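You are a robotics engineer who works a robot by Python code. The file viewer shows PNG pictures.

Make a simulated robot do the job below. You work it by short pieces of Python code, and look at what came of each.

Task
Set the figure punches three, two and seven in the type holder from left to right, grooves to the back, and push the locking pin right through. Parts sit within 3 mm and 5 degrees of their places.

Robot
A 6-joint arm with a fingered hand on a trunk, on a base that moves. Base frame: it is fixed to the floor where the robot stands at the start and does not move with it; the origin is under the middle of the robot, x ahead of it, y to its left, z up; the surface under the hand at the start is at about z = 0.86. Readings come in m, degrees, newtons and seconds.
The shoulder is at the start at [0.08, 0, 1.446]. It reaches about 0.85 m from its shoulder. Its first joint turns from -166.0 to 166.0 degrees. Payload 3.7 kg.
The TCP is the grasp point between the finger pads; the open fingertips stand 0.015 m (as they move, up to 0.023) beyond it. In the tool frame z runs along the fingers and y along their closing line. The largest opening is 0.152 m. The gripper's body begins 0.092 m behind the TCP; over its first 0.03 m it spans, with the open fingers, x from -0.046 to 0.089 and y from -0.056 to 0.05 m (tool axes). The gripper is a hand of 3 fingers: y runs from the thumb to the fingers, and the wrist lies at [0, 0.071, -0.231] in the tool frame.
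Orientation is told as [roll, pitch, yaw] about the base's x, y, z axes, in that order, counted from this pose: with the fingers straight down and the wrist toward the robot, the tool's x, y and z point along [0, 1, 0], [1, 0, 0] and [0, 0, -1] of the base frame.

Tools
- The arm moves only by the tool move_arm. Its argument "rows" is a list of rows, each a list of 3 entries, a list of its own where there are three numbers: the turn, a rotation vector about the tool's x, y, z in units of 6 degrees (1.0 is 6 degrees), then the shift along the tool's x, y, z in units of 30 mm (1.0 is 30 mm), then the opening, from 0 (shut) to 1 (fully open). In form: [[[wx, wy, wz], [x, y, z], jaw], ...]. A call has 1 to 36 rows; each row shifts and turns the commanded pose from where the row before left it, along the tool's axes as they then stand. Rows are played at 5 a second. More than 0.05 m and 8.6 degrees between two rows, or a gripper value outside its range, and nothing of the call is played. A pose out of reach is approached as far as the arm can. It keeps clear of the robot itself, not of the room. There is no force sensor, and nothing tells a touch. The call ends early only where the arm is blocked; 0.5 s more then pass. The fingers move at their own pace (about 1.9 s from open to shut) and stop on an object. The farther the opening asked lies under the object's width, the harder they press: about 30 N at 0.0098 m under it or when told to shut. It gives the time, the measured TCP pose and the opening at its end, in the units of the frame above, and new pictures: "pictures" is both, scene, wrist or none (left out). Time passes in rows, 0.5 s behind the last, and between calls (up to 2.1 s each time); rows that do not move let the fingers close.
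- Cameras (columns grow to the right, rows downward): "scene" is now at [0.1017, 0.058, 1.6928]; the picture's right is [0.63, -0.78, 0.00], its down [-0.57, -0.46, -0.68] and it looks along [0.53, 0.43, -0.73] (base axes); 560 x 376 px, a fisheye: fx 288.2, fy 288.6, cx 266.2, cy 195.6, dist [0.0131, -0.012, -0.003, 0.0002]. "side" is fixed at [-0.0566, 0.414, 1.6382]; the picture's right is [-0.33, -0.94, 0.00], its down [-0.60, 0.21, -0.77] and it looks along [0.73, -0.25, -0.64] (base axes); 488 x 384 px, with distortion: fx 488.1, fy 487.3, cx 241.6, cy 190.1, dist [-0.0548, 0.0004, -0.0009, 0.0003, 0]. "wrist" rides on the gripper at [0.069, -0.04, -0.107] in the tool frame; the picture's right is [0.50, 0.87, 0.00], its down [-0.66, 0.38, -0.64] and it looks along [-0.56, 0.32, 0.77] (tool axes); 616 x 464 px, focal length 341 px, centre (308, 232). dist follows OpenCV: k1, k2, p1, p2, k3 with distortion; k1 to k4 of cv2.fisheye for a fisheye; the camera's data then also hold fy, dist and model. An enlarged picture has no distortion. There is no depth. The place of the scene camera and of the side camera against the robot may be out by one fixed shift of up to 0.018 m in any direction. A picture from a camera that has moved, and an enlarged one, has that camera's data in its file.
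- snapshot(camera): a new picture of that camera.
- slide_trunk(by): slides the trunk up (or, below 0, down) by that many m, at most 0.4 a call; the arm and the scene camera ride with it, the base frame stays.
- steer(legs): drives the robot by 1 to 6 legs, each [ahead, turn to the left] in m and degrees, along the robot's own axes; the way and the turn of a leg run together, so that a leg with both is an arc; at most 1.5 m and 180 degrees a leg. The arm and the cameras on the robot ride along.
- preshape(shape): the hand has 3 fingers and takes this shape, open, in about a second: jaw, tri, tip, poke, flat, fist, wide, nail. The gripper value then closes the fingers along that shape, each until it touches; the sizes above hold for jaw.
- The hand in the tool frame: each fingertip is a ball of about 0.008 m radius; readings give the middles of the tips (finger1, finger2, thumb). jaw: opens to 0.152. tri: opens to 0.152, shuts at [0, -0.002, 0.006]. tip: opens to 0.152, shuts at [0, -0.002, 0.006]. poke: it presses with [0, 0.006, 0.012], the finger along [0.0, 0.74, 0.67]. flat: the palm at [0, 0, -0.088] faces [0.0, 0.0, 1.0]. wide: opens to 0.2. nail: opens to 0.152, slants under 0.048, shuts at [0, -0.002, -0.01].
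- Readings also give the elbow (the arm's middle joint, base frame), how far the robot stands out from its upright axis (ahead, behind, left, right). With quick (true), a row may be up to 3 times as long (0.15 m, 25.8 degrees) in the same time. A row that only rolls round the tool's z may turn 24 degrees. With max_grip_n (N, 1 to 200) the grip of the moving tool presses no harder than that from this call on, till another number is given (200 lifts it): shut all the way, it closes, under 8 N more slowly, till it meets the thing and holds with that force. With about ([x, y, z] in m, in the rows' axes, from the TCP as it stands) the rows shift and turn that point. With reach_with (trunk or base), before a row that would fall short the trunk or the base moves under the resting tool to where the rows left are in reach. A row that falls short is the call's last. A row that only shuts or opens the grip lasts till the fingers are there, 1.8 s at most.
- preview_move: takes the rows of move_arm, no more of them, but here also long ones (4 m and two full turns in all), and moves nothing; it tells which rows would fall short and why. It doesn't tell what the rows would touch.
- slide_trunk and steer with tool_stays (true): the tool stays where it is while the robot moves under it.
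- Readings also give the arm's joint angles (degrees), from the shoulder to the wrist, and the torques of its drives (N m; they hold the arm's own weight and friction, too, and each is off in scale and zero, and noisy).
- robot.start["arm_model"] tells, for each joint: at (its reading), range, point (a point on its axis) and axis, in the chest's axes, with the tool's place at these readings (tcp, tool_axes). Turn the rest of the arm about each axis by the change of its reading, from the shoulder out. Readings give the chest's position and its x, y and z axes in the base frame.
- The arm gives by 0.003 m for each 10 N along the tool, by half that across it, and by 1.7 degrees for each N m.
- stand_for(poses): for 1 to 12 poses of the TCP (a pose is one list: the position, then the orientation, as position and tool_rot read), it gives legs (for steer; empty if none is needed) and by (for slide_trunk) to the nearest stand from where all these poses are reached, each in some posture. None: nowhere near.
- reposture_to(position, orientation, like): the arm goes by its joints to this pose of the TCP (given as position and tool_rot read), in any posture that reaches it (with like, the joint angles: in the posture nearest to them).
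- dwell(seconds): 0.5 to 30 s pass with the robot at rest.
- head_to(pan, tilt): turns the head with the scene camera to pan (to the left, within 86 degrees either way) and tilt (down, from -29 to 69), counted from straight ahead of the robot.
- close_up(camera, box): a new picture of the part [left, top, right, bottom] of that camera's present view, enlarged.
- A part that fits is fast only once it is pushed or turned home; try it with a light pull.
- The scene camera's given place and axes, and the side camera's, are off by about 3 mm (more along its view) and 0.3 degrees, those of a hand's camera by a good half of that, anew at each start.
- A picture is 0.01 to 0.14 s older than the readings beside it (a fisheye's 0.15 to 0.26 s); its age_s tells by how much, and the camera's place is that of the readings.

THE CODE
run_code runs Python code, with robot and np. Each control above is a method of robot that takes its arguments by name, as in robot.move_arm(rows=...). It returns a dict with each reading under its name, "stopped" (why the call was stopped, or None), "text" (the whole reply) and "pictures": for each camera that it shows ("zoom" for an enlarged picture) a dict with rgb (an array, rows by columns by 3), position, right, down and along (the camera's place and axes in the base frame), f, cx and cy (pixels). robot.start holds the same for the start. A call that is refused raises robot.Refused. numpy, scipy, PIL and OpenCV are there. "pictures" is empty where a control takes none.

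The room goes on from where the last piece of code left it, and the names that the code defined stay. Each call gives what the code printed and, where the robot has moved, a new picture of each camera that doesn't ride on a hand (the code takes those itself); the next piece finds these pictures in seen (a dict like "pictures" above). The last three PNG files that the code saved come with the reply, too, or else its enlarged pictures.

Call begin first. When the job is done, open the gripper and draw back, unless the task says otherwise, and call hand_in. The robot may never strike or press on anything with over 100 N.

Request:
begin()

```text
The code runs in /workdir/runs/start0.
clock: 0.0
position: [0.539, 0.0044, 0.9227]
tool_rot: [0.0, 0.0, 0.0]
opening: 0.1516
shape: jaw
fingertips: [[0.0734, 0.0413, 0.006], [-0.0729, 0.0422, 0.0056], [-0.0004, -0.0832, 0.0061]]
joint angles: [-0.5, 50.3, 0.0, 24.9, 0.4, -115.2, 0.5]
joint torques: [0.49, 16.45, -0.81, 3.95, 0.01, -0.77, 0.23]
elbow: [0.3643, 0.0038, 1.2547]
trunk travel left (down, up): [-0.806, 0.034]
robot x, y, heading: [0.0029, 0.0, 0.2]
stands out: [0.66, 0.268, 0.304, 0.304]
chest position: [0.0009, 0.0002, 1.4451]
chest axes: [[1.0, 0.0, 0.0], [0.0, 1.0, 0.0], [0.0, 0.0, 1.0]]
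head pan, tilt: [39.0, 46.8]
at 0 s; pictures: scene, side
```

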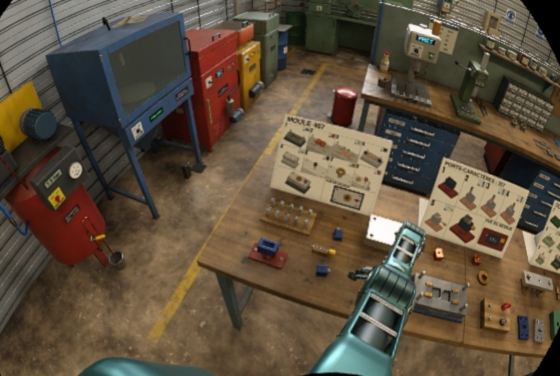

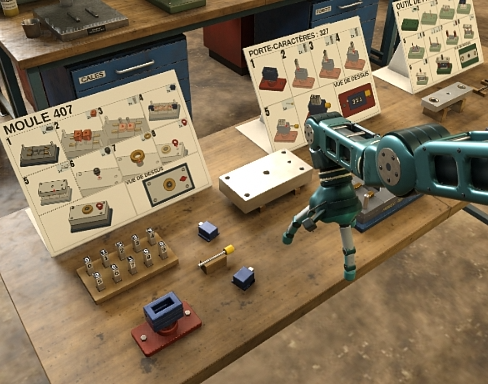

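```python
from PIL import Image
print(robot.start.keys())
print(robot.start['arm_model'])
def save(p,name):
    Image.fromarray(np.asarray(p['rgb']).astype(np.uint8)).save(name)
r=robot.close_up(camera='side',box=[60,200,280,375]); save(r['pictures']['zoom'],'a.png'); print(r['text'])
print({k:v for k,v in r['pictures']['zoom'].items() if k!='rgb'}, r['pictures']['zoom']['rgb'].shape)
r=robot.close_up(camera='side',box=[235,10,395,160]); save(r['pictures']['zoom'],'b.png')
r=robot.close_up(camera='scene',box=[410,150,540,265]); save(r['pictures']['zoom'],'c.png')
```

```text
dict_keys(['stopped', 'text', 'clock', 'position', 'tool_rot', 'opening', 'shape', 'fingertips', 'joint angles', 'joint torques', 'elbow', 'trunk travel left (down, up)', 'robot x, y, heading', 'stands out', 'chest position', 'chest axes', 'head pan, tilt', 'pictures', 'arm_model'])
{'at': [-0.51, 50.25, 0.0, 24.92, 0.36, -115.17, 0.55], 'range': [[-164.0, 164.0], [-66.0, 124.0], [0.0, 0.0], [2.0, 147.0], [-164.0, 164.0], [-115.0, 55.0], [-172.0, 172.0]], 'point': [[0.0799, 0.0, 0.0983], [0.0799, 0.0, 0.0001], [0.1587, 0.0007, -0.0654], [0.3648, 0.0025, -0.1912], [0.4367, 0.0032, -0.2465], [0.6088, 0.0047, -0.2921], [0.5638, 0.0047, -0.3457]], 'axis': [[0.0, 0.0, -1.0], [0.0089, -1.0, 0.0], [0.0, 0.0, 0.0], [0.0089, -1.0, 0.0], [0.9667, 0.0087, -0.2559], [0.0073, -1.0, -0.0061], [-0.6427, 0.0, -0.7661]], 'slides': [False, False, False, False, False, False, False], 'tcp': [0.5381, 0.0047, -0.5226], 'tool_axes': [[0.0, 1.0, 0.0], [1.0, 0.0, 0.0001], [0.0001, 0.0, -1.0]]}
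2.16 times; it has an f, cx and cy of its own
{'position': array([-0.0566,  0.414 ,  1.6382]), 'right': array([-0.3308, -0.9437,  0.    ]), 'down': array([-0.6032,  0.2114, -0.769 ]), 'along': array([ 0.7258, -0.2544, -0.6392]), 'f': 1053.0, 'cx': 401.5, 'cy': -21.6, 'age_s': 0.098} (385, 488, 3)
at 0 s; pictures: a.png, b.png, c.png
```

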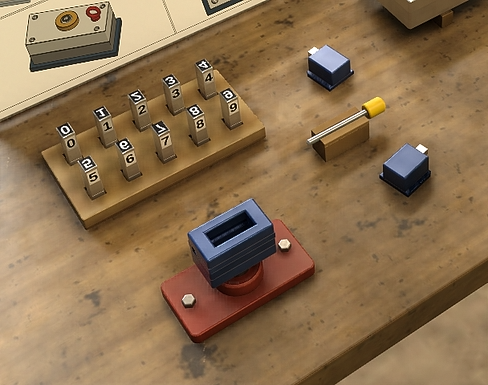

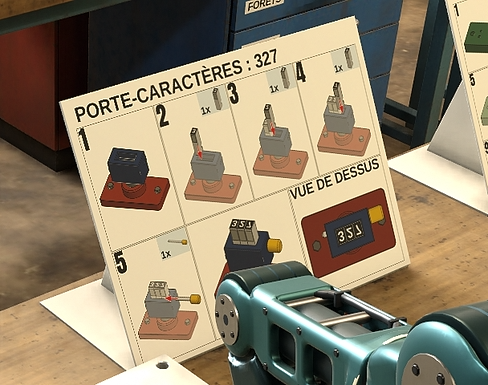

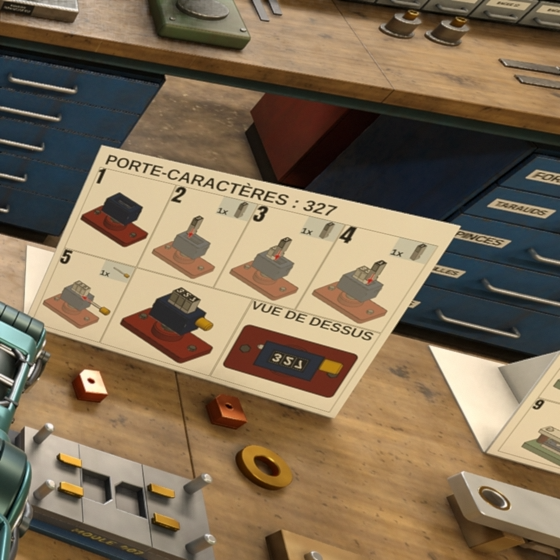

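```python
r=robot.close_up(camera='side',box=[295,75,385,145]); save(r['pictures']['zoom'],'a.png')
r=robot.close_up(camera='side',box=[130,280,215,360]); save(r['pictures']['zoom'],'b.png')
r=robot.close_up(camera='side',box=[75,220,185,305]); save(r['pictures']['zoom'],'c.png')
```

```text
at 0 s; pictures: a.png, b.png, c.png
```

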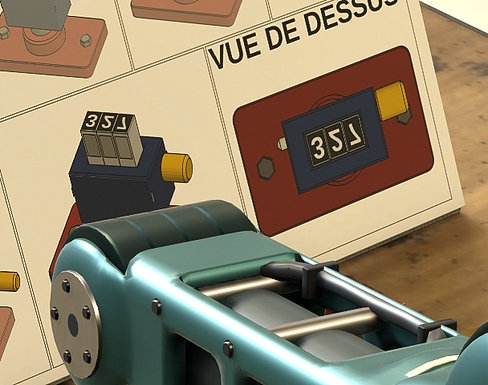

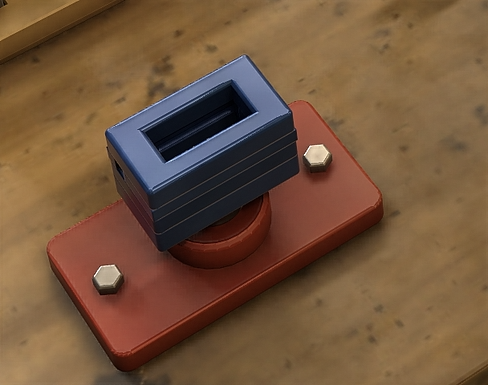

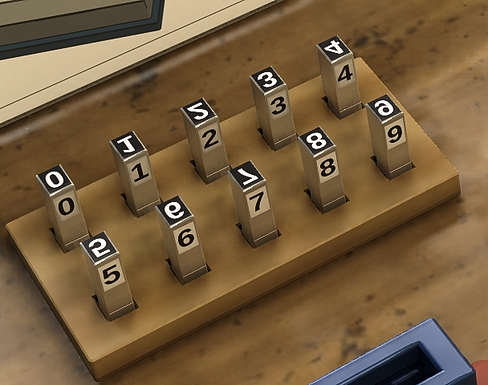

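```python
r=robot.close_up(camera='side',box=[185,215,270,295]); save(r['pictures']['zoom'],'a.png')
r=robot.close_up(camera='scene',box=[418,200,512,262]); save(r['pictures']['zoom'],'b.png')
r=robot.snapshot(camera='wrist'); save(r['pictures']['wrist'],'c.png'); print({k:v for k,v in r['pictures']['wrist'].items() if k!='rgb'})
```

```text
{'position': array([0.4974, 0.073 , 1.0299]), 'right': array([ 0.8665,  0.4992, -0.0009]), 'down': array([ 0.3828, -0.6631,  0.6432]), 'along': array([ 0.3204, -0.5577, -0.7657]), 'f': 340.9, 'cx': 308.0, 'cy': 232.0, 'age_s': 0.111}
at 0 s; pictures: a.png, b.png, c.png
```

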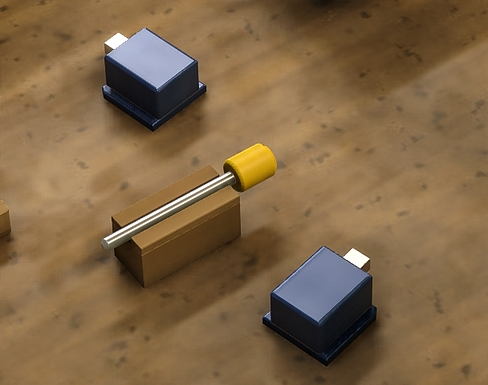

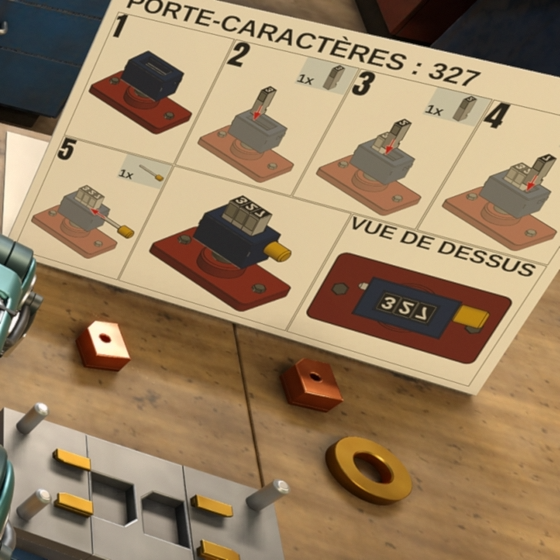

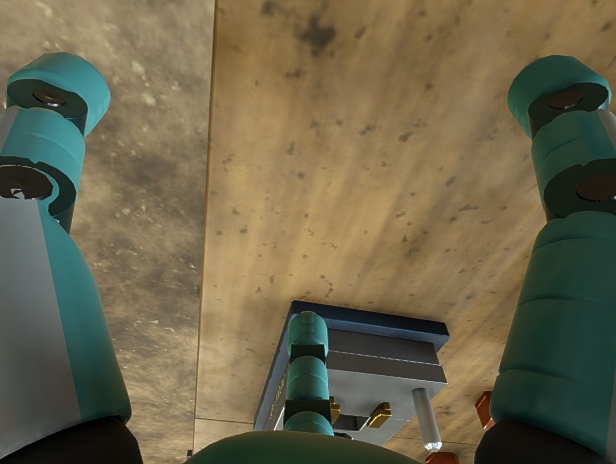

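```python
import cv2
from scipy.spatial.transform import Rotation as Ro
np.set_printoptions(precision=4,suppress=True,linewidth=160)
def ray(p,u,v):
    d=np.array(p['along'])+np.array(p['right'])*(u-p['cx'])/p['f']+np.array(p['down'])*(v-p['cy'])/p['f']
    return np.array(p['position']),d/np.linalg.norm(d)
def onz(p,u,v,z):
    o,d=ray(p,u,v); return o+d*(z-o[2])/d[2]
def proj(p,X):
    X=np.atleast_2d(X)-np.array(p['position'])
    z=X@np.array(p['along'])
    return np.stack([p['cx']+p['f']*(X@np.array(p['right']))/z,p['cy']+p['f']*(X@np.array(p['down']))/z],-1).squeeze()
def tri(obs):
    A=np.zeros((3,3));b=np.zeros(3)
    for p,u,v in obs:
        o,d=ray(p,u,v);M=np.eye(3)-np.outer(d,d);A+=M;b+=M@o
    X=np.linalg.solve(A,b)
    return X,[proj(p,X)-np.array([u,v]) for p,u,v in obs]
def zoom(cam,box,name=None):
    p=robot.close_up(camera=cam,box=[int(b) for b in box])['pictures']['zoom']
    if name: save(p,name)
    return p
S1=zoom('side',[60,200,280,375],'a.png')
C1=zoom('scene',[240,190,355,290],'b.png')
for n,(u,v,z) in dict(holder=(231,229,.93),bolt1=(189,300,.875),bolt2=(285,244,.875),p3=(172,80,.91),p2=(138,96,.91),p7=(160,127,.91),knob=(374,106,.89),tip=(309,141,.89)).items():
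    print(n,onz(S1,u,v,z))
```

```text
holder [0.491  0.3698 0.93  ]
bolt1 [0.4746 0.4145 0.875 ]
bolt2 [0.5024 0.3254 0.875 ]
p3 [0.6984 0.3851 0.91  ]
p2 [0.6878 0.4194 0.91  ]
p7 [0.6412 0.4061 0.91  ]
knob [0.619  0.2055 0.89  ]
tip [0.5966 0.2769 0.89  ]
at 0 s; pictures: a.png, b.png
```

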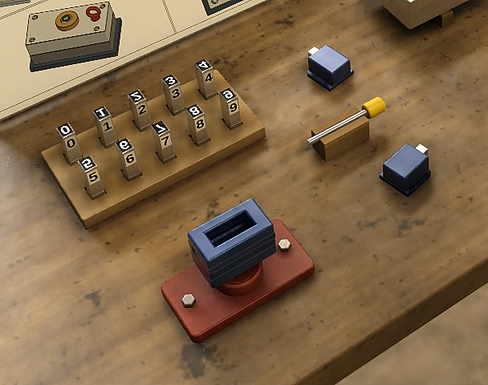

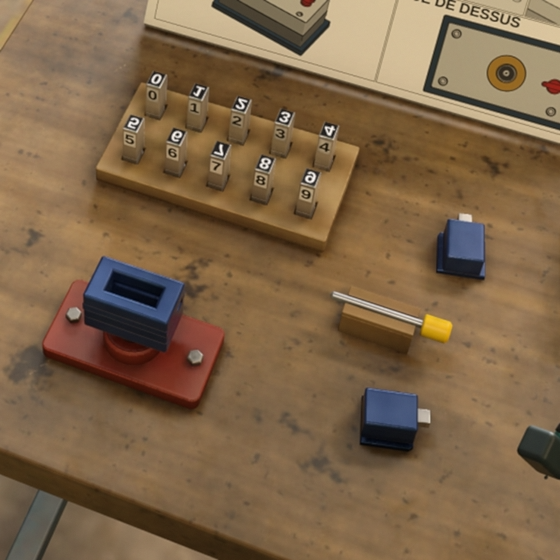

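```python
pairs=dict(holder=((231,229),(133,286)),bolt1=((189,300),(73,314)),bolt2=((285,244),(195,357)),p3=((172,81),(285,118)),p2=((138,96),(241,105)),p7=((160,128),(220,151)),p0=((66,130),(156,79)),p9=((229,95),(310,178)),knob=((374,106),(437,328)),tip=((309,141),(334,295)))
for n,(a,b) in pairs.items():
    X,e=tri([(S1,*a),(C1,*b)]); print(n,X,np.round(e,1).tolist())
print(robot.start['text'])
```

```text
holder [0.4969 0.3707 0.927 ] [[-2.2, -3.1], [-0.7, 4.4]]
bolt1 [0.4835 0.4154 0.8657] [[-1.5, -2.2], [-0.5, 2.9]]
bolt2 [0.511  0.3251 0.8662] [[-1.3, -1.7], [-0.4, 2.6]]
p3 [0.7078 0.3859 0.9027] [[-1.4, -2.0], [-0.4, 3.0]]
p2 [0.6963 0.4202 0.9044] [[-1.2, -1.8], [-0.3, 2.5]]
p7 [0.65   0.4068 0.9017] [[-1.0, -1.5], [-0.3, 2.1]]
p0 [0.6764 0.4903 0.903 ] [[-1.5, -2.2], [-0.4, 3.0]]
p9 [0.6697 0.3372 0.9035] [[-1.3, -1.9], [-0.4, 2.8]]
knob [0.6337 0.2019 0.8759] [[-1.0, -1.3], [-0.3, 2.2]]
tip [0.6119 0.2745 0.8745] [[-0.9, -1.3], [-0.3, 2.0]]
clock: 0.0
position: [0.539, 0.0044, 0.9227]
tool_rot: [0.0, 0.0, 0.0]
opening: 0.1516
shape: jaw
fingertips: [[0.0734, 0.0413, 0.006], [-0.0729, 0.0422, 0.0056], [-0.0004, -0.0832, 0.0061]]
joint angles: [-0.5, 50.3, 0.0, 24.9, 0.4, -115.2, 0.5]
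joint torques: [0.49, 16.45, -0.81, 3.95, 0.01, -0.77, 0.23]
elbow: [0.3643, 0.0038, 1.2547]
trunk travel left (down, up): [-0.806, 0.034]
robot x, y, heading: [0.0029, 0.0, 0.2]
stands out: [0.66, 0.268, 0.304, 0.304]
chest position: [0.0009, 0.0002, 1.4451]
chest axes: [[1.0, 0.0, 0.0], [0.0, 1.0, 0.0], [0.0, 0.0, 1.0]]
head pan, tilt: [39.0, 46.8]
at 0 s; pictures: none, as the robot has not moved
```

```python
from scipy.optimize import least_squares
AM=robot.start['arm_model']
R0=np.array([[0,1,0],[1,0,0],[0,0,-1.]]).T
def Rof(rot): return Ro.from_euler('xyz',rot,degrees=True).as_matrix()@R0
def rotof(R): return Ro.from_matrix(R@R0.T).as_euler('xyz',degrees=True)
JI=[0,1,3,4,5,6]
def fk(q):
    R=np.eye(3);t=np.zeros(3);pts=[]
    for i in JI:
        a=np.array(AM['axis'][i]);a=a/np.linalg.norm(a);p=np.array(AM['point'][i])
        pts.append(R@p+t)
        Ri=Ro.from_rotvec(a*np.radians(q[i]-AM['at'][i])).as_matrix()
        t=t+R@(p-Ri@p);R=R@Ri
    return R@np.array(AM['tcp'])+t,R@np.array(AM['tool_axes']).T,pts
def ik(P,R,chest=(0.0009,0.0002,1.4451),hd=0,seeds=None):
    Rc=Ro.from_euler('z',hd,degrees=True).as_matrix()
    Pl=Rc.T@(np.array(P)-np.array(chest));Rl=Rc.T@R
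    def f(x):
        q=np.zeros(7);q[JI]=x;p,r,_=fk(q)
        return np.r_[(p-Pl)*10,Ro.from_matrix(r@Rl.T).as_rotvec()]
    out=[]
    az=-np.degrees(np.arctan2(Pl[1],Pl[0]-.08))
    for s in seeds or [[az,50,50,0,-90,0],[az,50,50,0,-20,170],[az,50,50,60,-60,90],[az,50,50,-60,-60,-90]]:
        r=least_squares(f,s)
        if r.cost<1e-8:
            x=(r.x+180)%360-180
            if not any(np.abs(x-o).max()<1 for o in out): out.append(x)
    return [(np.round(x).tolist(),all(AM['range'][i][0]<=v<=AM['range'][i][1] for i,v in zip(JI,x))) for x in out]
for nm,P in dict(holder=[.495,.37,.95],holderup=[.495,.37,1.03],rack=[.70,.40,.9],rackup=[.70,.40,1.0]).items():
    for yaw in (17,77,137,197,-103,-43):
        print(nm,yaw,ik(P,Rof([0,0,yaw])))
```

```text
holder 17 []
holder 77 []
holder 137 []
holder 197 [([-45.0, 36.0, 60.0, -20.0, -61.0, -147.0], True)]
holder -103 [([-37.0, 37.0, 57.0, 27.0, -64.0, 135.0], True)]
holder -43 []
holderup 17 []
holderup 77 []
holderup 137 [([-49.0, 52.0, 46.0, -40.0, -97.0, -93.0], True)]
holderup 197 [([-45.0, 38.0, 74.0, -18.0, -76.0, -153.0], True)]
holderup -103 [([-37.0, 39.0, 72.0, 25.0, -79.0, 142.0], True)]
holderup -43 [([-35.0, 56.0, 36.0, 40.0, -100.0, 82.0], True)]
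rack 17 []
rack 77 []
rack 137 []
rack 197 []
rack -103 []
rack -43 []
rackup 17 []
rackup 77 []
rackup 137 []
rackup 197 []
rackup -103 []
rackup -43 []
at 0 s; pictures: none, as the robot has not moved
```

```python
ST={'r':robot.start,'jaw':1.0}
def cur():
    r=ST['r']; return np.array(r['position'],float),Rof(r['tool_rot'])
def mkrows(P0,Ra,P1,Rb,j0,j1,step=0.03,dstep=6.0,n=None):
    rv=Ro.from_matrix(Ra.T@Rb).as_rotvec()
    if n is None: n=int(max(1,np.ceil(np.linalg.norm(P1-P0)/step-1e-6),np.ceil(np.degrees(np.linalg.norm(rv))/dstep-1e-6)))
    rows=[];R=Ra.copy()
    for i in range(n):
        rows.append([(np.degrees(rv)/n/6).tolist(),(R.T@(P1-P0)/n/0.03).tolist(),float(j0+(j1-j0)*(i+1)/n)])
        R=R@Ro.from_rotvec(rv/n).as_matrix()
    return rows
def rep(r):
    ST['r']=r
    print('t',r['clock'],'pos',r['position'],'rot',r['tool_rot'],'open',r['opening'],'q',r['joint angles'],'stopped',r['stopped'])
    return r
def go(P=None,rot=None,jaw=None,step=0.03,dstep=6.0,hold=0,R=None,**kw):
    P0,Ra=cur()
    P1=P0 if P is None else np.array(P,float)
    Rb=R if R is not None else (Ra if rot is None else Rof(rot))
    j=ST['jaw'] if jaw is None else jaw
    rows=mkrows(P0,Ra,P1,Rb,j,j,step,dstep)+[[[0,0,0],[0,0,0],float(j)]]*hold
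    ST['jaw']=j
    for k in range(0,len(rows),36):
        r=robot.move_arm(rows=rows[k:k+36],**kw)
        if r['stopped']: break
    return rep(r)
P0,Ra=cur()
rows=mkrows(P0,Ra,np.array([.55,.0044,1.06]),Rof([0,-30,0]),1,1)
print(robot.preview_move(rows=rows)['text'])
```

```text
would fall short: row 1, 2, 3, 4, 5 (row 1: joint 5 at its end (1 is at the shoulder); short by 0.027 m and 6.0 degrees; no clear posture reaches the last pose from here; it does with the tool turned by [0.0, -30.0, 0.0] degrees about the base axes; with reach_with the robot looks for a place from which the rows are in reach)
fingertips at the last pose, as now bent (base frame): [[0.589, 0.078, 1.076], [0.589, -0.068, 1.076], [0.479, 0.005, 1.013]]
at 0 s; pictures: scene, side
```

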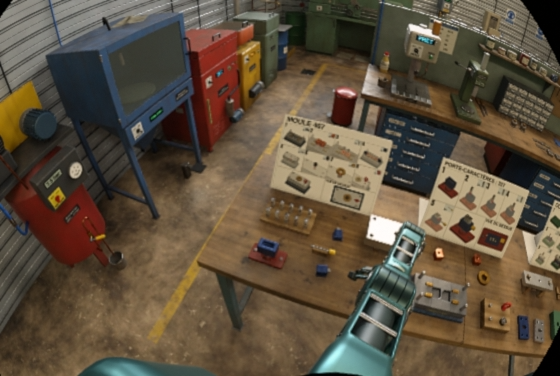

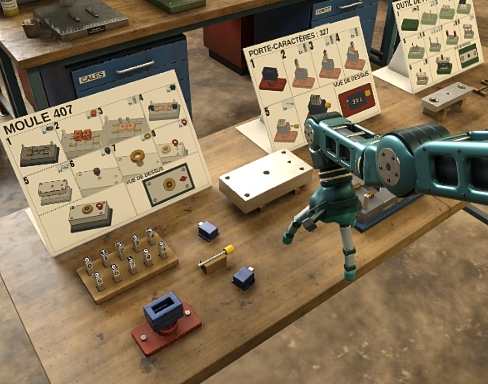

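```python
for P,rot in [([.66,.0044,1.05],[0,-35,0]),([.64,.0044,1.03],[0,-35,0]),([.539,.0044,.98],[0,0,60]),([.539,.0044,1.02],[0,0,90]),([.58,.0044,.97],[0,-15,0])]:
    rows=mkrows(P0,Ra,np.array(P),Rof(rot),1,1)
    print(P,rot,ik(P,Rof(rot)),robot.preview_move(rows=rows)['text'],'\n')
```

```text
[0.66, 0.0044, 1.05] [0, -35, 0] [([-0.0, 41.0, 72.0, 0.0, -118.0, 1.0], False)] would fall short: row 1, 2, 3 (row 1: joint 5 at its end (1 is at the shoulder); short by 0.026 m and 5.0 degrees; no clear posture reaches the last pose from here; it does with the tool turned by [9.0, -11.0, 6.0] degrees about the base axes; with reach_with the robot looks for a place from which the rows are in reach)
fingertips at the last pose, as now bent (base frame): [[0.697, 0.078, 1.069], [0.697, -0.068, 1.069], [0.594, 0.005, 0.997]] 

[0.64, 0.0044, 1.03] [0, -35, 0] [([-0.0, 36.0, 77.0, 0.0, -118.0, 1.0], False)] would fall short: row 1, 2, 3, 4 (row 1: joint 5 at its end (1 is at the shoulder); short by 0.022 m and 5.0 degrees; no clear posture reaches the last pose from here; it does with the tool turned by [9.0, -11.0, 6.0] degrees about the base axes; with reach_with the robot looks for a place from which the rows are in reach)
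fingertips at the last pose, as now bent (base frame): [[0.677, 0.078, 1.049], [0.677, -0.068, 1.049], [0.574, 0.005, 0.977]] 

[0.539, 0.0044, 0.98] [0, 0, 60] [([-8.0, 37.0, 64.0, -37.0, -122.0, -67.0], False)] would fall short: row 2, 3, 5, 6, 7, 8, 9, 10 (row 2: joint 5 at its end (1 is at the shoulder); short by 0.007 m and 6.0 degrees; no clear posture reaches the last pose from here; it does with the tool turned by [26.0, -15.0, 0.0] degrees about the base axes; with reach_with the robot looks for a place from which the rows are in reach)
fingertips at the last pose, as now bent (base frame): [[0.496, 0.078, 0.974], [0.622, 0.005, 0.974], [0.496, -0.068, 0.974]] 

[0.539, 0.0044, 1.02] [0, 0, 90] [([-9.0, 32.0, 82.0, -44.0, -114.0, -100.0], True)] would fall short: row 1, 2, 3, 4, 5, 6, 7, 8, 9, 10, 11, 12, 13, 14, 15 (row 1: joint 5 at its end (1 is at the shoulder); short by 0.004 m and 3.0 degrees; another posture of the arm reaches the last pose; with reach_with the robot looks for a place from which the rows are in reach)
fingertips at the last pose, as now bent (base frame): [[0.465, 0.047, 1.014], [0.611, 0.047, 1.014], [0.538, -0.079, 1.014]] 

[0.58, 0.0044, 0.97] [0, -15, 0] [([-0.0, 39.0, 60.0, 0.0, -124.0, 1.0], False)] would fall short: row 1, 2, 3 (row 1: joint 5 at its end (1 is at the shoulder); short by 0.018 m and 5.0 degrees; no clear posture reaches the last pose from here; it does with the tool turned by [20.0, -21.0, 5.0] degrees about the base axes; with reach_with the robot looks for a place from which the rows are in reach)
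fingertips at the last pose, as now bent (base frame): [[0.621, 0.078, 0.975], [0.621, -0.068, 0.975], [0.5, 0.005, 0.943]]
at 0 s; pictures: scene, side
```

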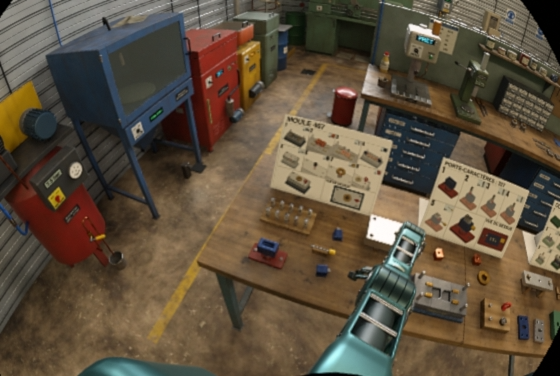

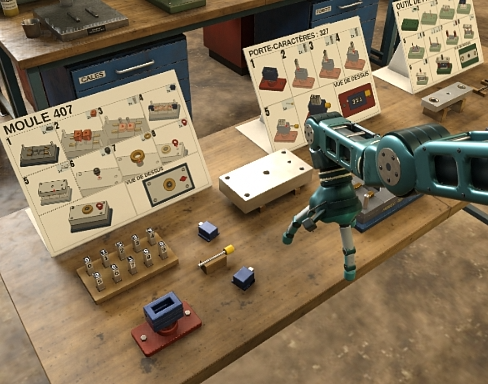

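```python
def jrows(q0,q1,n,jaw):
    rows=[];p,R,_=fk(q0)
    for i in range(n):
        p1,R1,_=fk(np.array(q0)+(np.array(q1)-np.array(q0))*(i+1)/n)
        rows+=mkrows(p,R,p1,R1,jaw,jaw,n=1);p,R=p1,R1
    return rows
q0=np.array(ST['r']['joint angles']);q1=q0+np.array([0,14,0,0,0,4,0])
print(fk(q1)[0]+np.array(ST['r']['chest position']),rotof(fk(q1)[1]))
rows=jrows(q0,q1,8,1)
t=robot.preview_move(rows=rows)['text'];print(t)
if 'would fall short' not in t: rep(robot.move_arm(rows=rows))
```

```text
[0.6688 0.0062 1.049 ] [  0.228  -18.0047  -0.0347]
every row is in reach
fingertips at the last pose, as now bent (base frame): [[0.709, 0.079, 1.056], [0.71, -0.067, 1.056], [0.59, 0.006, 1.017]]
t 2.1 pos [0.6663, 0.0057, 1.0492] rot [-0.1, -18.0, 0.0] open 0.1516 q [-0.5, 63.6, 0.0, 26.4, 0.2, -112.1, 0.6] stopped None
at 2 s; pictures: scene, side
```

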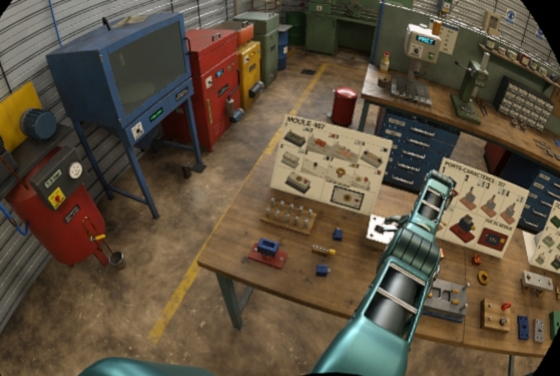

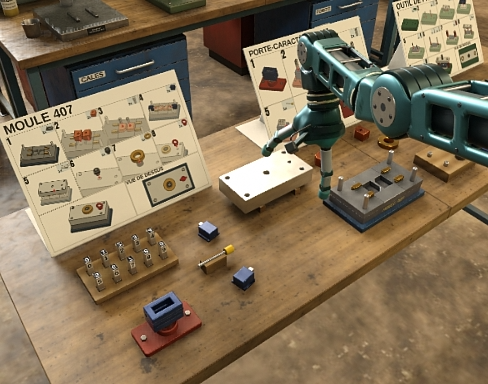

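```python
def grip(j,hold=1,**kw):
    ST['jaw']=j
    r=robot.move_arm(rows=[[[0,0,0],[0,0,0],float(j)]]*hold,**kw); ST['r']=r
    print('jaw',j,'open',r['opening'],'tips',r['fingertips'],r['stopped']); return r
def wrist(name=None):
    p=robot.snapshot(camera='wrist')['pictures']['wrist']
    if name: save(p,name)
    return p
ims=[];ims2=[]
for sh in ['jaw','tri','tip','nail']:
    r=robot.preshape(shape=sh); print(sh)
    for j in (0.3,0.2,0.12,0.08,0.0):
        grip(j,2)
        if j==0.08:
            ims.append(wrist()['rgb']); ims2.append(zoom('side',[270,110,360,200])['rgb'])
def mosaic(ims,name,nc=2):
    h=max(i.shape[0] for i in ims);w=max(i.shape[1] for i in ims);nr=(len(ims)+nc-1)//nc
    M=np.zeros((h*nr,w*nc,3),np.uint8)
    for k,i in enumerate(ims): M[k//nc*h:k//nc*h+i.shape[0],k%nc*w:k%nc*w+i.shape[1]]=i
    Image.fromarray(M).save(name)
mosaic(ims,'a.png');mosaic(ims2,'b.png')
```

```text
jaw
jaw 0.3 open 0.0458 tips [[0.026, 0.0149, 0.0066], [-0.0257, 0.015, 0.0059], [-0.0001, -0.0302, 0.006]] None
jaw 0.2 open 0.0301 tips [[0.0185, 0.0107, 0.0067], [-0.0191, 0.0107, 0.0059], [-0.0007, -0.0228, 0.0057]] None
jaw 0.12 open 0.0181 tips [[0.0099, 0.0055, 0.004], [-0.0102, 0.0058, 0.0039], [-0.0001, -0.014, 0.0047]] None
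jaw 0.08 open 0.0132 tips [[0.011, 0.0065, 0.0048], [-0.0112, 0.0062, 0.0049], [-0.0001, -0.014, 0.0047]] None
jaw 0.0 open 0.0001 tips [[0.0051, 0.0033, 0.0061], [-0.0056, 0.003, 0.0066], [-0.0001, -0.0062, 0.0057]] None
tri
jaw 0.3 open 0.0445 tips [[0.025, 0.0149, 0.0063], [-0.0253, 0.015, 0.0063], [0.0005, -0.0301, 0.0066]] None
jaw 0.2 open 0.0308 tips [[0.0197, 0.0119, 0.0059], [-0.0191, 0.012, 0.0062], [-0.0007, -0.0233, 0.0065]] None
jaw 0.12 open 0.0187 tips [[0.0147, 0.0087, 0.0057], [-0.0155, 0.0086, 0.0061], [-0.0005, -0.0183, 0.0058]] None
jaw 0.08 open 0.0117 tips [[0.009, 0.0047, 0.0037], [-0.0086, 0.0052, 0.0042], [0.0006, -0.0122, 0.0056]] None
jaw 0.0 open 0.0 tips [[0.0049, 0.0032, 0.0068], [-0.0047, 0.0033, 0.0063], [0.0003, -0.0068, 0.0056]] None
tip
jaw 0.3 open 0.0423 tips [[0.0222, 0.0125, 0.0049], [-0.0221, 0.0135, 0.0048], [0.0003, -0.0281, 0.0051]] None
jaw 0.2 open 0.031 tips [[0.0176, 0.0098, 0.005], [-0.0176, 0.0105, 0.0047], [0.0006, -0.0218, 0.0048]] None
jaw 0.12 open 0.0165 tips [[0.0137, 0.0086, 0.0058], [-0.0141, 0.0084, 0.0065], [0.0, -0.0171, 0.0056]] None
jaw 0.08 open 0.0132 tips [[0.0125, 0.0068, 0.0061], [-0.0119, 0.0066, 0.0055], [0.0001, -0.0155, 0.0056]] None
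jaw 0.0 open 0.0004 tips [[0.0046, 0.0031, 0.0064], [-0.0046, 0.0031, 0.0059], [-0.0004, -0.0055, 0.0065]] None
nail
jaw 0.3 open 0.047 tips [[0.0255, 0.0144, -0.01], [-0.0264, 0.0151, -0.01], [0.0001, -0.0303, -0.0098]] None
jaw 0.2 open 0.0299 tips [[0.0191, 0.0116, -0.0109], [-0.0189, 0.011, -0.0113], [0.0004, -0.0226, -0.0114]] None
jaw 0.12 open 0.0184 tips [[0.0137, 0.0082, -0.0103], [-0.0144, 0.0082, -0.0101], [0.0004, -0.0166, -0.0101]] None
jaw 0.08 open 0.011 tips [[0.0094, 0.0058, -0.0106], [-0.0097, 0.0057, -0.0111], [-0.0001, -0.0133, -0.0108]] None
jaw 0.0 open 0.0 tips [[0.0059, 0.0036, -0.0101], [-0.0066, 0.0026, -0.0106], [-0.0001, -0.0064, -0.0108]] None
at 35 s; pictures: scene, side, a.png, b.png
```

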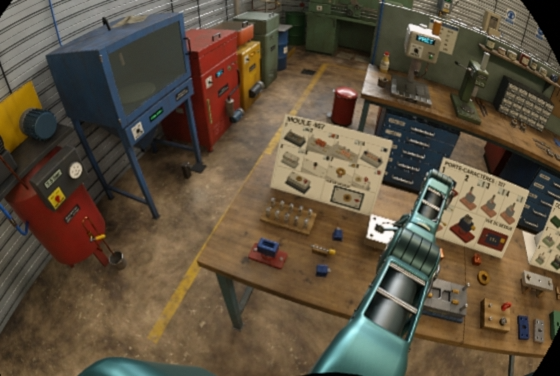

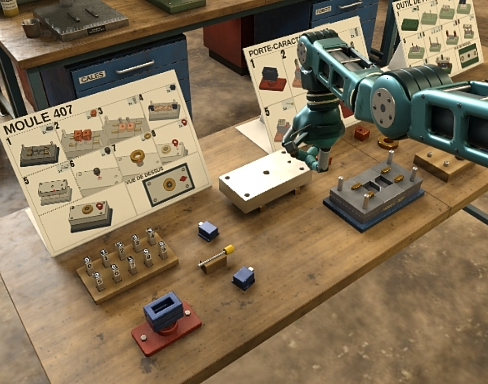

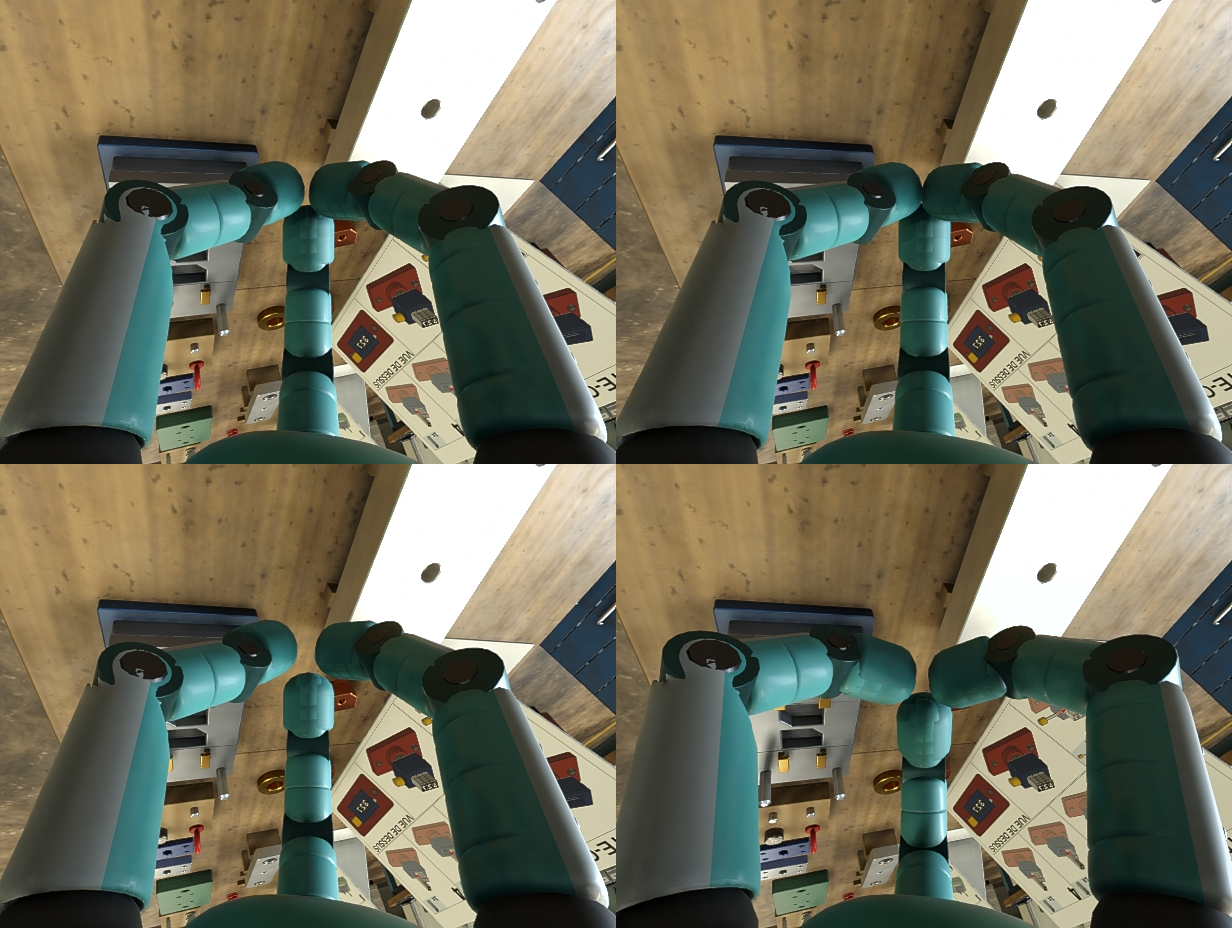

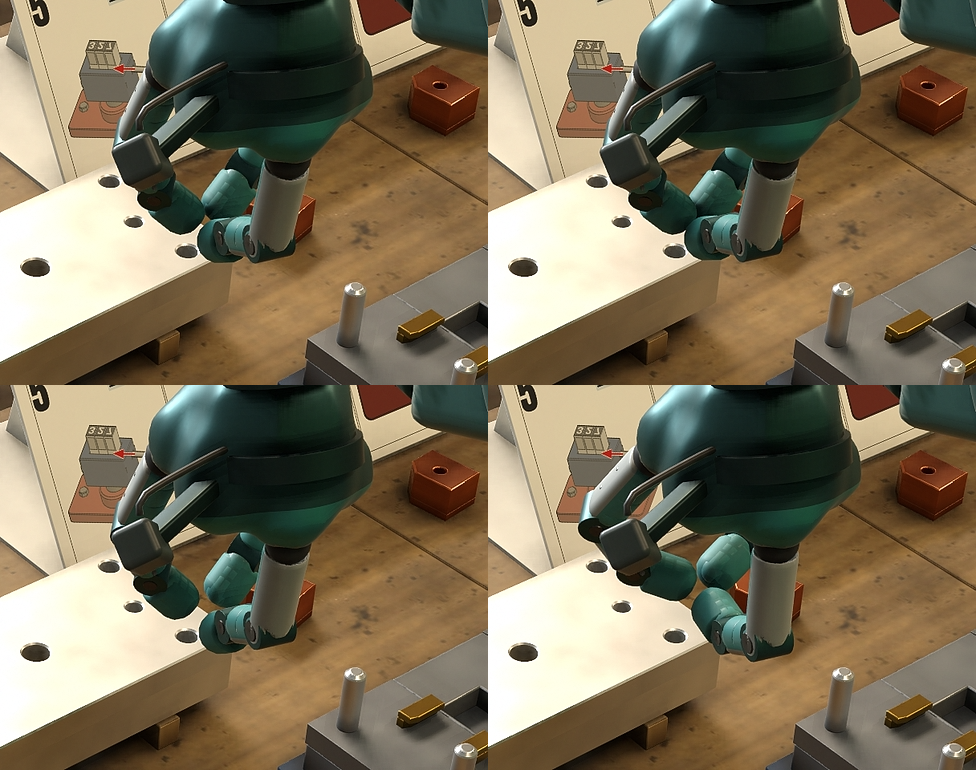

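```python
robot.preshape(shape='tip'); ST['jaw']=1
print('table edge',[onz(S1,u,v,.86) for u,v in [(280,381),(487,264)]])
r=robot.head_to(pan=15,tilt=69); ST['r']=r
def ik2(P,R,base,hd,zc):
    s=ik(P,R,chest=(base[0],base[1],zc),hd=hd)
    ok=[x for x,o in s if o]
    return ok[0] if ok else None
for base,hd,zc in [((.12,.2),0,1.40),((.12,.2),0,1.30),((.14,.3),0,1.40),((.14,.3),0,1.30),((.14,.3),0,1.47)]:
  print('==',base,hd,zc)
  for yaw in (77,137,197,-103):
    print(yaw,[ik2(P,Rof([0,0,yaw]),base,hd,zc) for P in ([.495,.37,.94],[.495,.37,1.03],[.70,.41,.9],[.70,.41,1.0])])
```

```text
table edge [array([0.3882, 0.3601, 0.86  ]), array([0.4348, 0.1628, 0.86  ])]
== (0.12, 0.2) 0 1.4
77 [None, None, None, None]
137 [[-42.0, 8.0, 112.0, -43.0, -110.0, -114.0], None, [-30.0, 43.0, 46.0, -39.0, -78.0, -102.0], [-30.0, 43.0, 67.0, -38.0, -95.0, -115.0]]
197 [[-33.0, -0.0, 123.0, -10.0, -84.0, -166.0], [-33.0, 9.0, 135.0, -11.0, -105.0, -170.0], None, None]
-103 [[-20.0, 4.0, 118.0, 33.0, -96.0, 134.0], [-20.0, 13.0, 130.0, 36.0, -113.0, 146.0], [-16.0, 39.0, 53.0, 36.0, -73.0, 114.0], [-16.0, 41.0, 72.0, 34.0, -90.0, 126.0]]
== (0.12, 0.2) 0 1.3
77 [None, None, None, None]
137 [None, None, [-30.0, 43.0, 67.0, -38.0, -95.0, -115.0], [-30.0, 50.0, 75.0, -40.0, -107.0, -126.0]]
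197 [[-33.0, 11.0, 136.0, -11.0, -107.0, -171.0], None, None, None]
-103 [None, None, [-16.0, 41.0, 72.0, 34.0, -90.0, 126.0], [-16.0, 48.0, 80.0, 35.0, -103.0, 135.0]]
== (0.14, 0.3) 0 1.4
77 [None, None, [-20.0, 46.0, 39.0, -34.0, -106.0, -61.0], None]
137 [[-28.0, -3.0, 127.0, -39.0, -104.0, -125.0], None, [-20.0, 28.0, 72.0, -35.0, -82.0, -118.0], [-20.0, 32.0, 88.0, -35.0, -98.0, -129.0]]
197 [None, None, None, None]
-103 [[-0.0, -2.0, 125.0, 41.0, -107.0, 121.0], None, [-5.0, 30.0, 69.0, 38.0, -86.0, 110.0], [-5.0, 34.0, 85.0, 39.0, -101.0, 122.0]]
== (0.14, 0.3) 0 1.3
77 [None, None, None, None]
137 [None, None, [-20.0, 32.0, 88.0, -35.0, -98.0, -129.0], [-20.0, 41.0, 95.0, -38.0, -111.0, -139.0]]
197 [None, None, None, None]
-103 [None, None, [-5.0, 34.0, 85.0, 39.0, -101.0, 122.0], [-5.0, 42.0, 93.0, 42.0, -113.0, 133.0]]
== (0.14, 0.3) 0 1.47
77 [None, None, None, [-20.0, 44.0, 49.0, -36.0, -113.0, -66.0]]
137 [[-28.0, -7.0, 114.0, -37.0, -91.0, -115.0], [-28.0, -2.0, 130.0, -40.0, -108.0, -128.0], [-20.0, 30.0, 55.0, -38.0, -69.0, -107.0], [-20.0, 29.0, 78.0, -35.0, -87.0, -121.0]]
197 [None, None, None, None]
-103 [[-0.0, -6.0, 113.0, 39.0, -95.0, 111.0], [-0.0, -1.0, 128.0, 42.0, -111.0, 125.0], [-5.0, 32.0, 50.0, 40.0, -73.0, 99.0], [-5.0, 31.0, 75.0, 38.0, -91.0, 114.0]]
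at 37 s; pictures: scene, side
```

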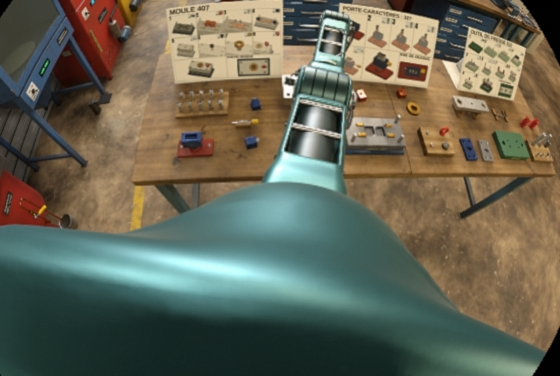

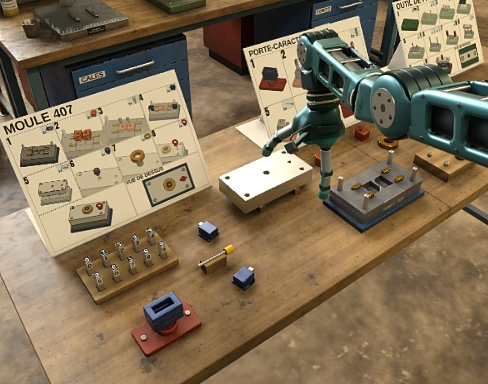

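```python
rep(robot.slide_trunk(by=0.025))
ch=np.array(ST['r']['chest position'])
print(ik([.47,0.0,1.07],Rof([0,0,122]),chest=ch))
q0=np.array(ST['r']['joint angles']); q1=np.array([-10,25,0,103,-38,-104,-122.])
for s in np.linspace(0,1,7):
    p,R,pts=fk(q0+(q1-q0)*s); print(p+ch,rotof(R))
rows=jrows(q0,q1,24,1)
print(robot.preview_move(rows=rows)['text'])
```

```text
t 37.9 pos [0.6672, 0.0051, 1.0735] rot [-0.1, -18.0, 0.0] open 0.1512 q [-0.6, 63.9, 0.0, 26.1, 0.2, -112.1, 0.6] stopped None
[([-10.0, 18.0, 114.0, -39.0, -109.0, -133.0], True)]
[0.6675 0.0062 1.0734] [ -0.0226 -17.9064   0.0559]
[0.6807 0.029  1.0689] [ -1.0469 -24.4266  21.1124]
[0.6754 0.0478 1.0671] [ -5.8547 -27.0982  43.7837]
[0.6547 0.0581 1.0663] [-11.3196 -24.7813  66.0834]
[0.6223 0.0569 1.0665] [-14.1565 -18.1169  85.8187]
[0.5821 0.043  1.0699] [-12.7872  -8.9272 102.4965]
[0.5365 0.0173 1.0794] [ -7.0207   0.7868 116.9775]
every row is in reach
fingertips at the last pose, as now bent (base frame): [[0.454, 0.022, 1.063], [0.582, 0.087, 1.082], [0.575, -0.058, 1.074]]
at 38 s; pictures: scene, side
```

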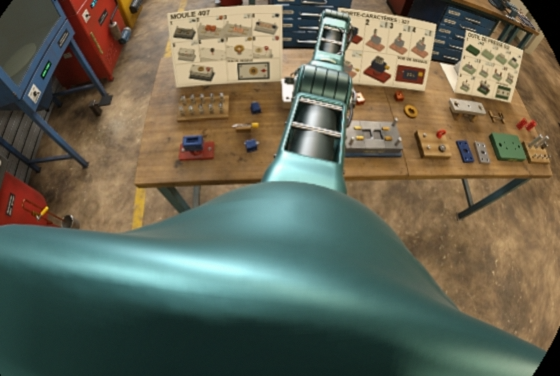

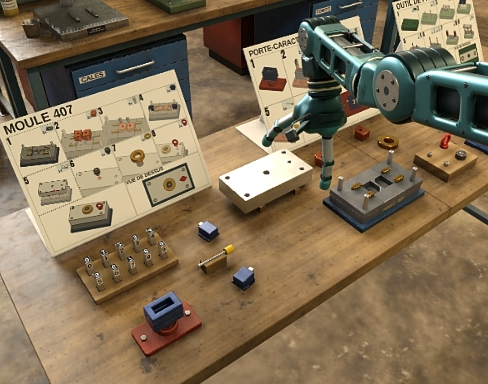

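```python
grip(0.5)
rep(robot.move_arm(rows=jrows(q0,q1,24,0.5)))
go([.47,0,1.08],[0,0,122])
```

```text
jaw 0.5 open 0.0719 tips [[0.0364, 0.021, 0.005], [-0.0364, 0.0211, 0.0054], [0.0001, -0.0461, 0.0061]] None
t 45.1 pos [0.536, 0.0151, 1.0786] rot [-7.3, 0.9, 117.1] open 0.0757 q [-9.8, 24.6, 0.0, 103.2, -37.8, -103.5, -121.9] stopped None
t 46.3 pos [0.4704, 0.0026, 1.0804] rot [-0.1, -0.4, 121.9] open 0.0757 q [-9.7, 19.2, 0.0, 114.3, -39.1, -110.7, -133.9] stopped None
at 46 s; pictures: scene, side
```

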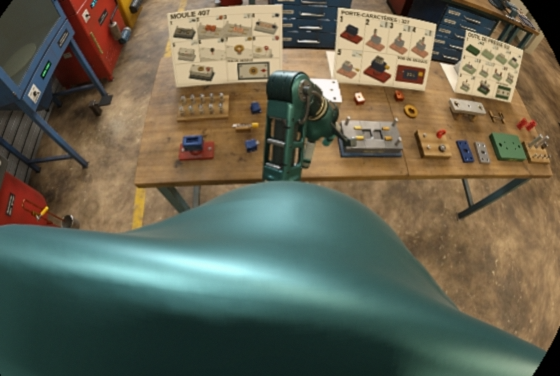

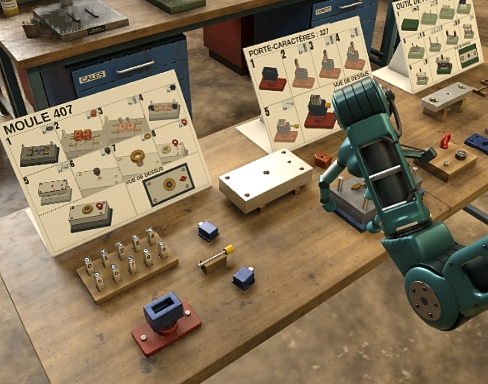

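```python
for zc in (1.47,1.42):
  for yaw in (137,197,-103):
    print(zc,yaw,[ik2(P,Rof([0,0,yaw]),(.105,.135),35,zc) for P in ([.495,.37,.92],[.495,.37,1.03],[.70,.42,.9],[.70,.42,1.0],[.63,.2,.88])])
r=robot.steer(legs=[[0,52],[0.17,0],[0,-17]]); rep(r); print(r['text'])
```

```text
1.47 137 [[-6.0, 11.0, 89.0, -40.0, -94.0, -101.0], [-6.0, 15.0, 108.0, -43.0, -111.0, -116.0], None, [4.0, 59.0, 17.0, -41.0, -69.0, -93.0], [26.0, 21.0, 65.0, -35.0, -64.0, -118.0]]
1.47 197 [[2.0, 2.0, 101.0, -12.0, -64.0, -162.0], [2.0, 7.0, 119.0, -10.0, -87.0, -167.0], None, [10.0, 40.0, 57.0, -6.0, -58.0, -170.0], [35.0, 17.0, 72.0, 14.0, -51.0, 157.0]]
1.47 -103 [[14.0, 6.0, 96.0, 33.0, -78.0, 124.0], [14.0, 10.0, 114.0, 32.0, -98.0, 137.0], None, [17.0, 49.0, 40.0, 36.0, -69.0, 114.0], [41.0, 28.0, 52.0, 41.0, -79.0, 89.0]]
1.42 137 [[-6.0, 12.0, 98.0, -41.0, -102.0, -108.0], None, None, [4.0, 53.0, 42.0, -38.0, -84.0, -105.0], [26.0, 20.0, 78.0, -32.0, -73.0, -125.0]]
1.42 197 [[2.0, 3.0, 110.0, -11.0, -74.0, -164.0], [2.0, 12.0, 125.0, -10.0, -98.0, -169.0], [10.0, 42.0, 43.0, -8.0, -45.0, -168.0], [10.0, 41.0, 66.0, -6.0, -68.0, -171.0], [35.0, 16.0, 84.0, 13.0, -61.0, 161.0]]
1.42 -103 [[14.0, 7.0, 105.0, 32.0, -87.0, 130.0], [14.0, 15.0, 120.0, 34.0, -107.0, 143.0], None, [17.0, 48.0, 52.0, 34.0, -79.0, 121.0], [41.0, 26.0, 67.0, 40.0, -88.0, 97.0]]
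t 51.2 pos [0.4948, 0.3953, 1.0798] rot [-0.1, -0.5, 155.6] open 0.0757 q [-9.8, 19.2, 0.0, 114.2, -39.1, -110.8, -133.8] stopped None
clock: 51.2
position: [0.4948, 0.3953, 1.0798]
tool_rot: [-0.1, -0.5, 155.6]
opening: 0.0757
shape: tip
fingertips: [[0.0401, 0.023, 0.0061], [-0.0405, 0.0229, 0.006], [0.0001, -0.0473, 0.0059]]
joint angles: [-9.8, 19.2, 0.0, 114.2, -39.1, -110.8, -133.8]
joint torques: [0.36, 11.18, -0.99, 3.99, -0.5, 0.21, 0.23]
elbow: [0.2745, 0.2763, 1.156]
trunk travel left (down, up): [-0.829, 0.011]
robot x, y, heading: [0.1078, 0.1311, 33.6]
stands out: [0.523, 0.268, 0.304, 0.304]
chest position: [0.1055, 0.1318, 1.4678]
chest axes: [[0.8308, 0.5566, -0.0007], [-0.5566, 0.8308, -0.0007], [0.0002, 0.0009, 1.0]]
head pan, tilt: [15.0, 68.7]
at 51 s; pictures: scene, side
```

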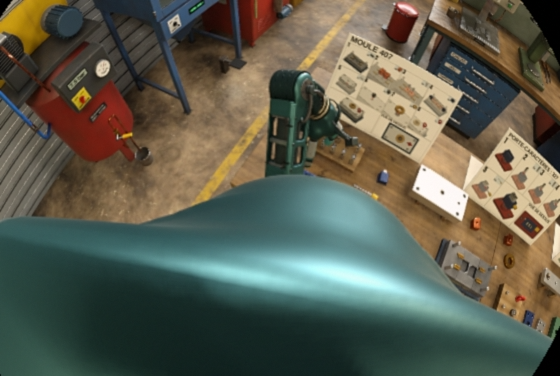

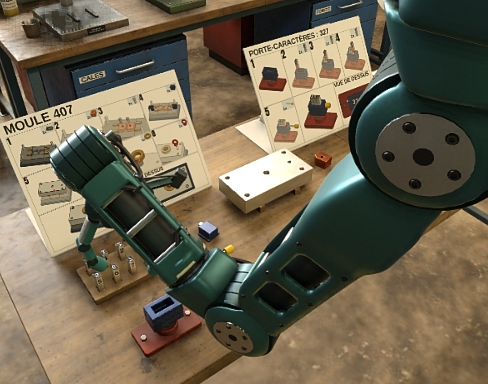

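```python
go([.495,.37,1.0],[0,0,137],jaw=0.8)
W={}
W['h1']=wrist('a.png')
uv=proj(W['h1'],[.497,.37,.915]);print(uv)
def zat(X,half=70,name=None,cam='wrist'):
    p=wrist() if cam=='wrist' else None
    u,v=proj(p,X); hw=half*616/464
    u=np.clip(u,hw,616-hw);v=np.clip(v,half,464-half)
    return zoom('wrist',[u-hw,v-half,u+hw,v+half],name)
W['h1z']=zat([.497,.37,.915],70,'b.png')
```

```text
t 52.6 pos [0.495, 0.371, 1.0017] rot [0.2, 0.2, 137.4] open 0.1207 q [-8.2, 13.8, 0.0, 102.9, -42.2, -106.9, -111.8] stopped None
[304.5842 123.3734]
at 53 s; pictures: scene, side, a.png, b.png
```

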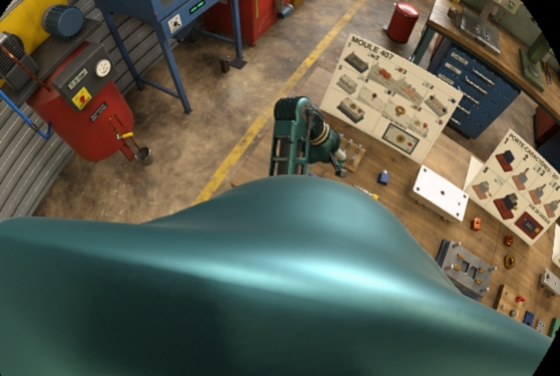

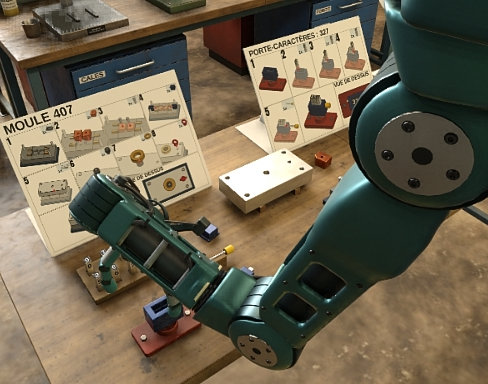

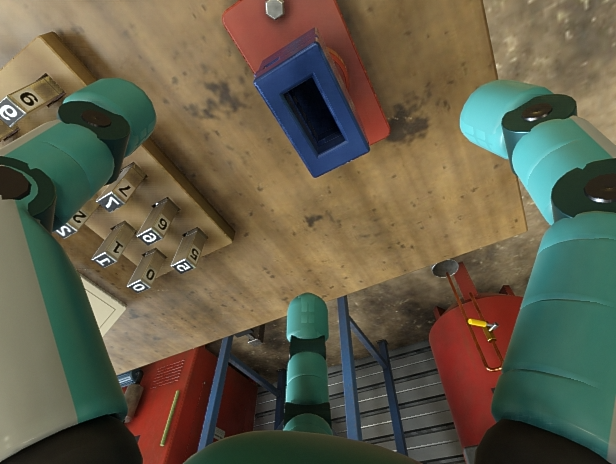

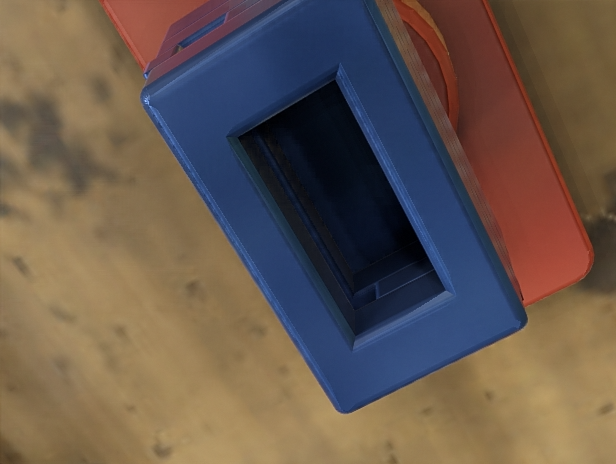

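```python
def gam(p,g=0.55):
    return (255*(np.asarray(p['rgb'])/255.)**g).astype(np.uint8)
def big(p,name,s=2,g=0.6):
    Image.fromarray(gam(p,g)).resize((p['rgb'].shape[1]*s,p['rgb'].shape[0]*s),Image.BICUBIC).save(name)
H=np.array([.497,.37,.925])
go([.485,.33,.975],[0,0,137]); W['h2']=zat(H-[0,0,.01],75); big(W['h2'],'a.png')
go([.51,.32,.975],[0,0,170]); W['h3']=zat(H-[0,0,.01],75); big(W['h3'],'b.png')
go([.47,.37,.985],[0,0,112]); W['h4']=zat(H-[0,0,.01],75); big(W['h4'],'c.png')
```

```text
t 53.4 pos [0.4833, 0.3294, 0.975] rot [-0.5, -0.3, 136.6] open 0.1207 q [-3.9, 6.7, 0.0, 106.7, -40.1, -102.1, -111.6] stopped None
t 54.9 pos [0.5115, 0.3211, 0.9738] rot [0.4, -0.3, 170.2] open 0.1207 q [3.5, 4.5, 0.0, 109.4, -24.8, -82.4, -143.7] stopped None
t 57.2 pos [0.4755, 0.3631, 0.9827] rot [-0.4, 0.2, 119.9] open 0.1207 q [-9.0, 12.9, 0.0, 100.0, -44.1, -115.2, -95.7] stopped None
at 57 s; pictures: scene, side, a.png, b.png, c.png
```

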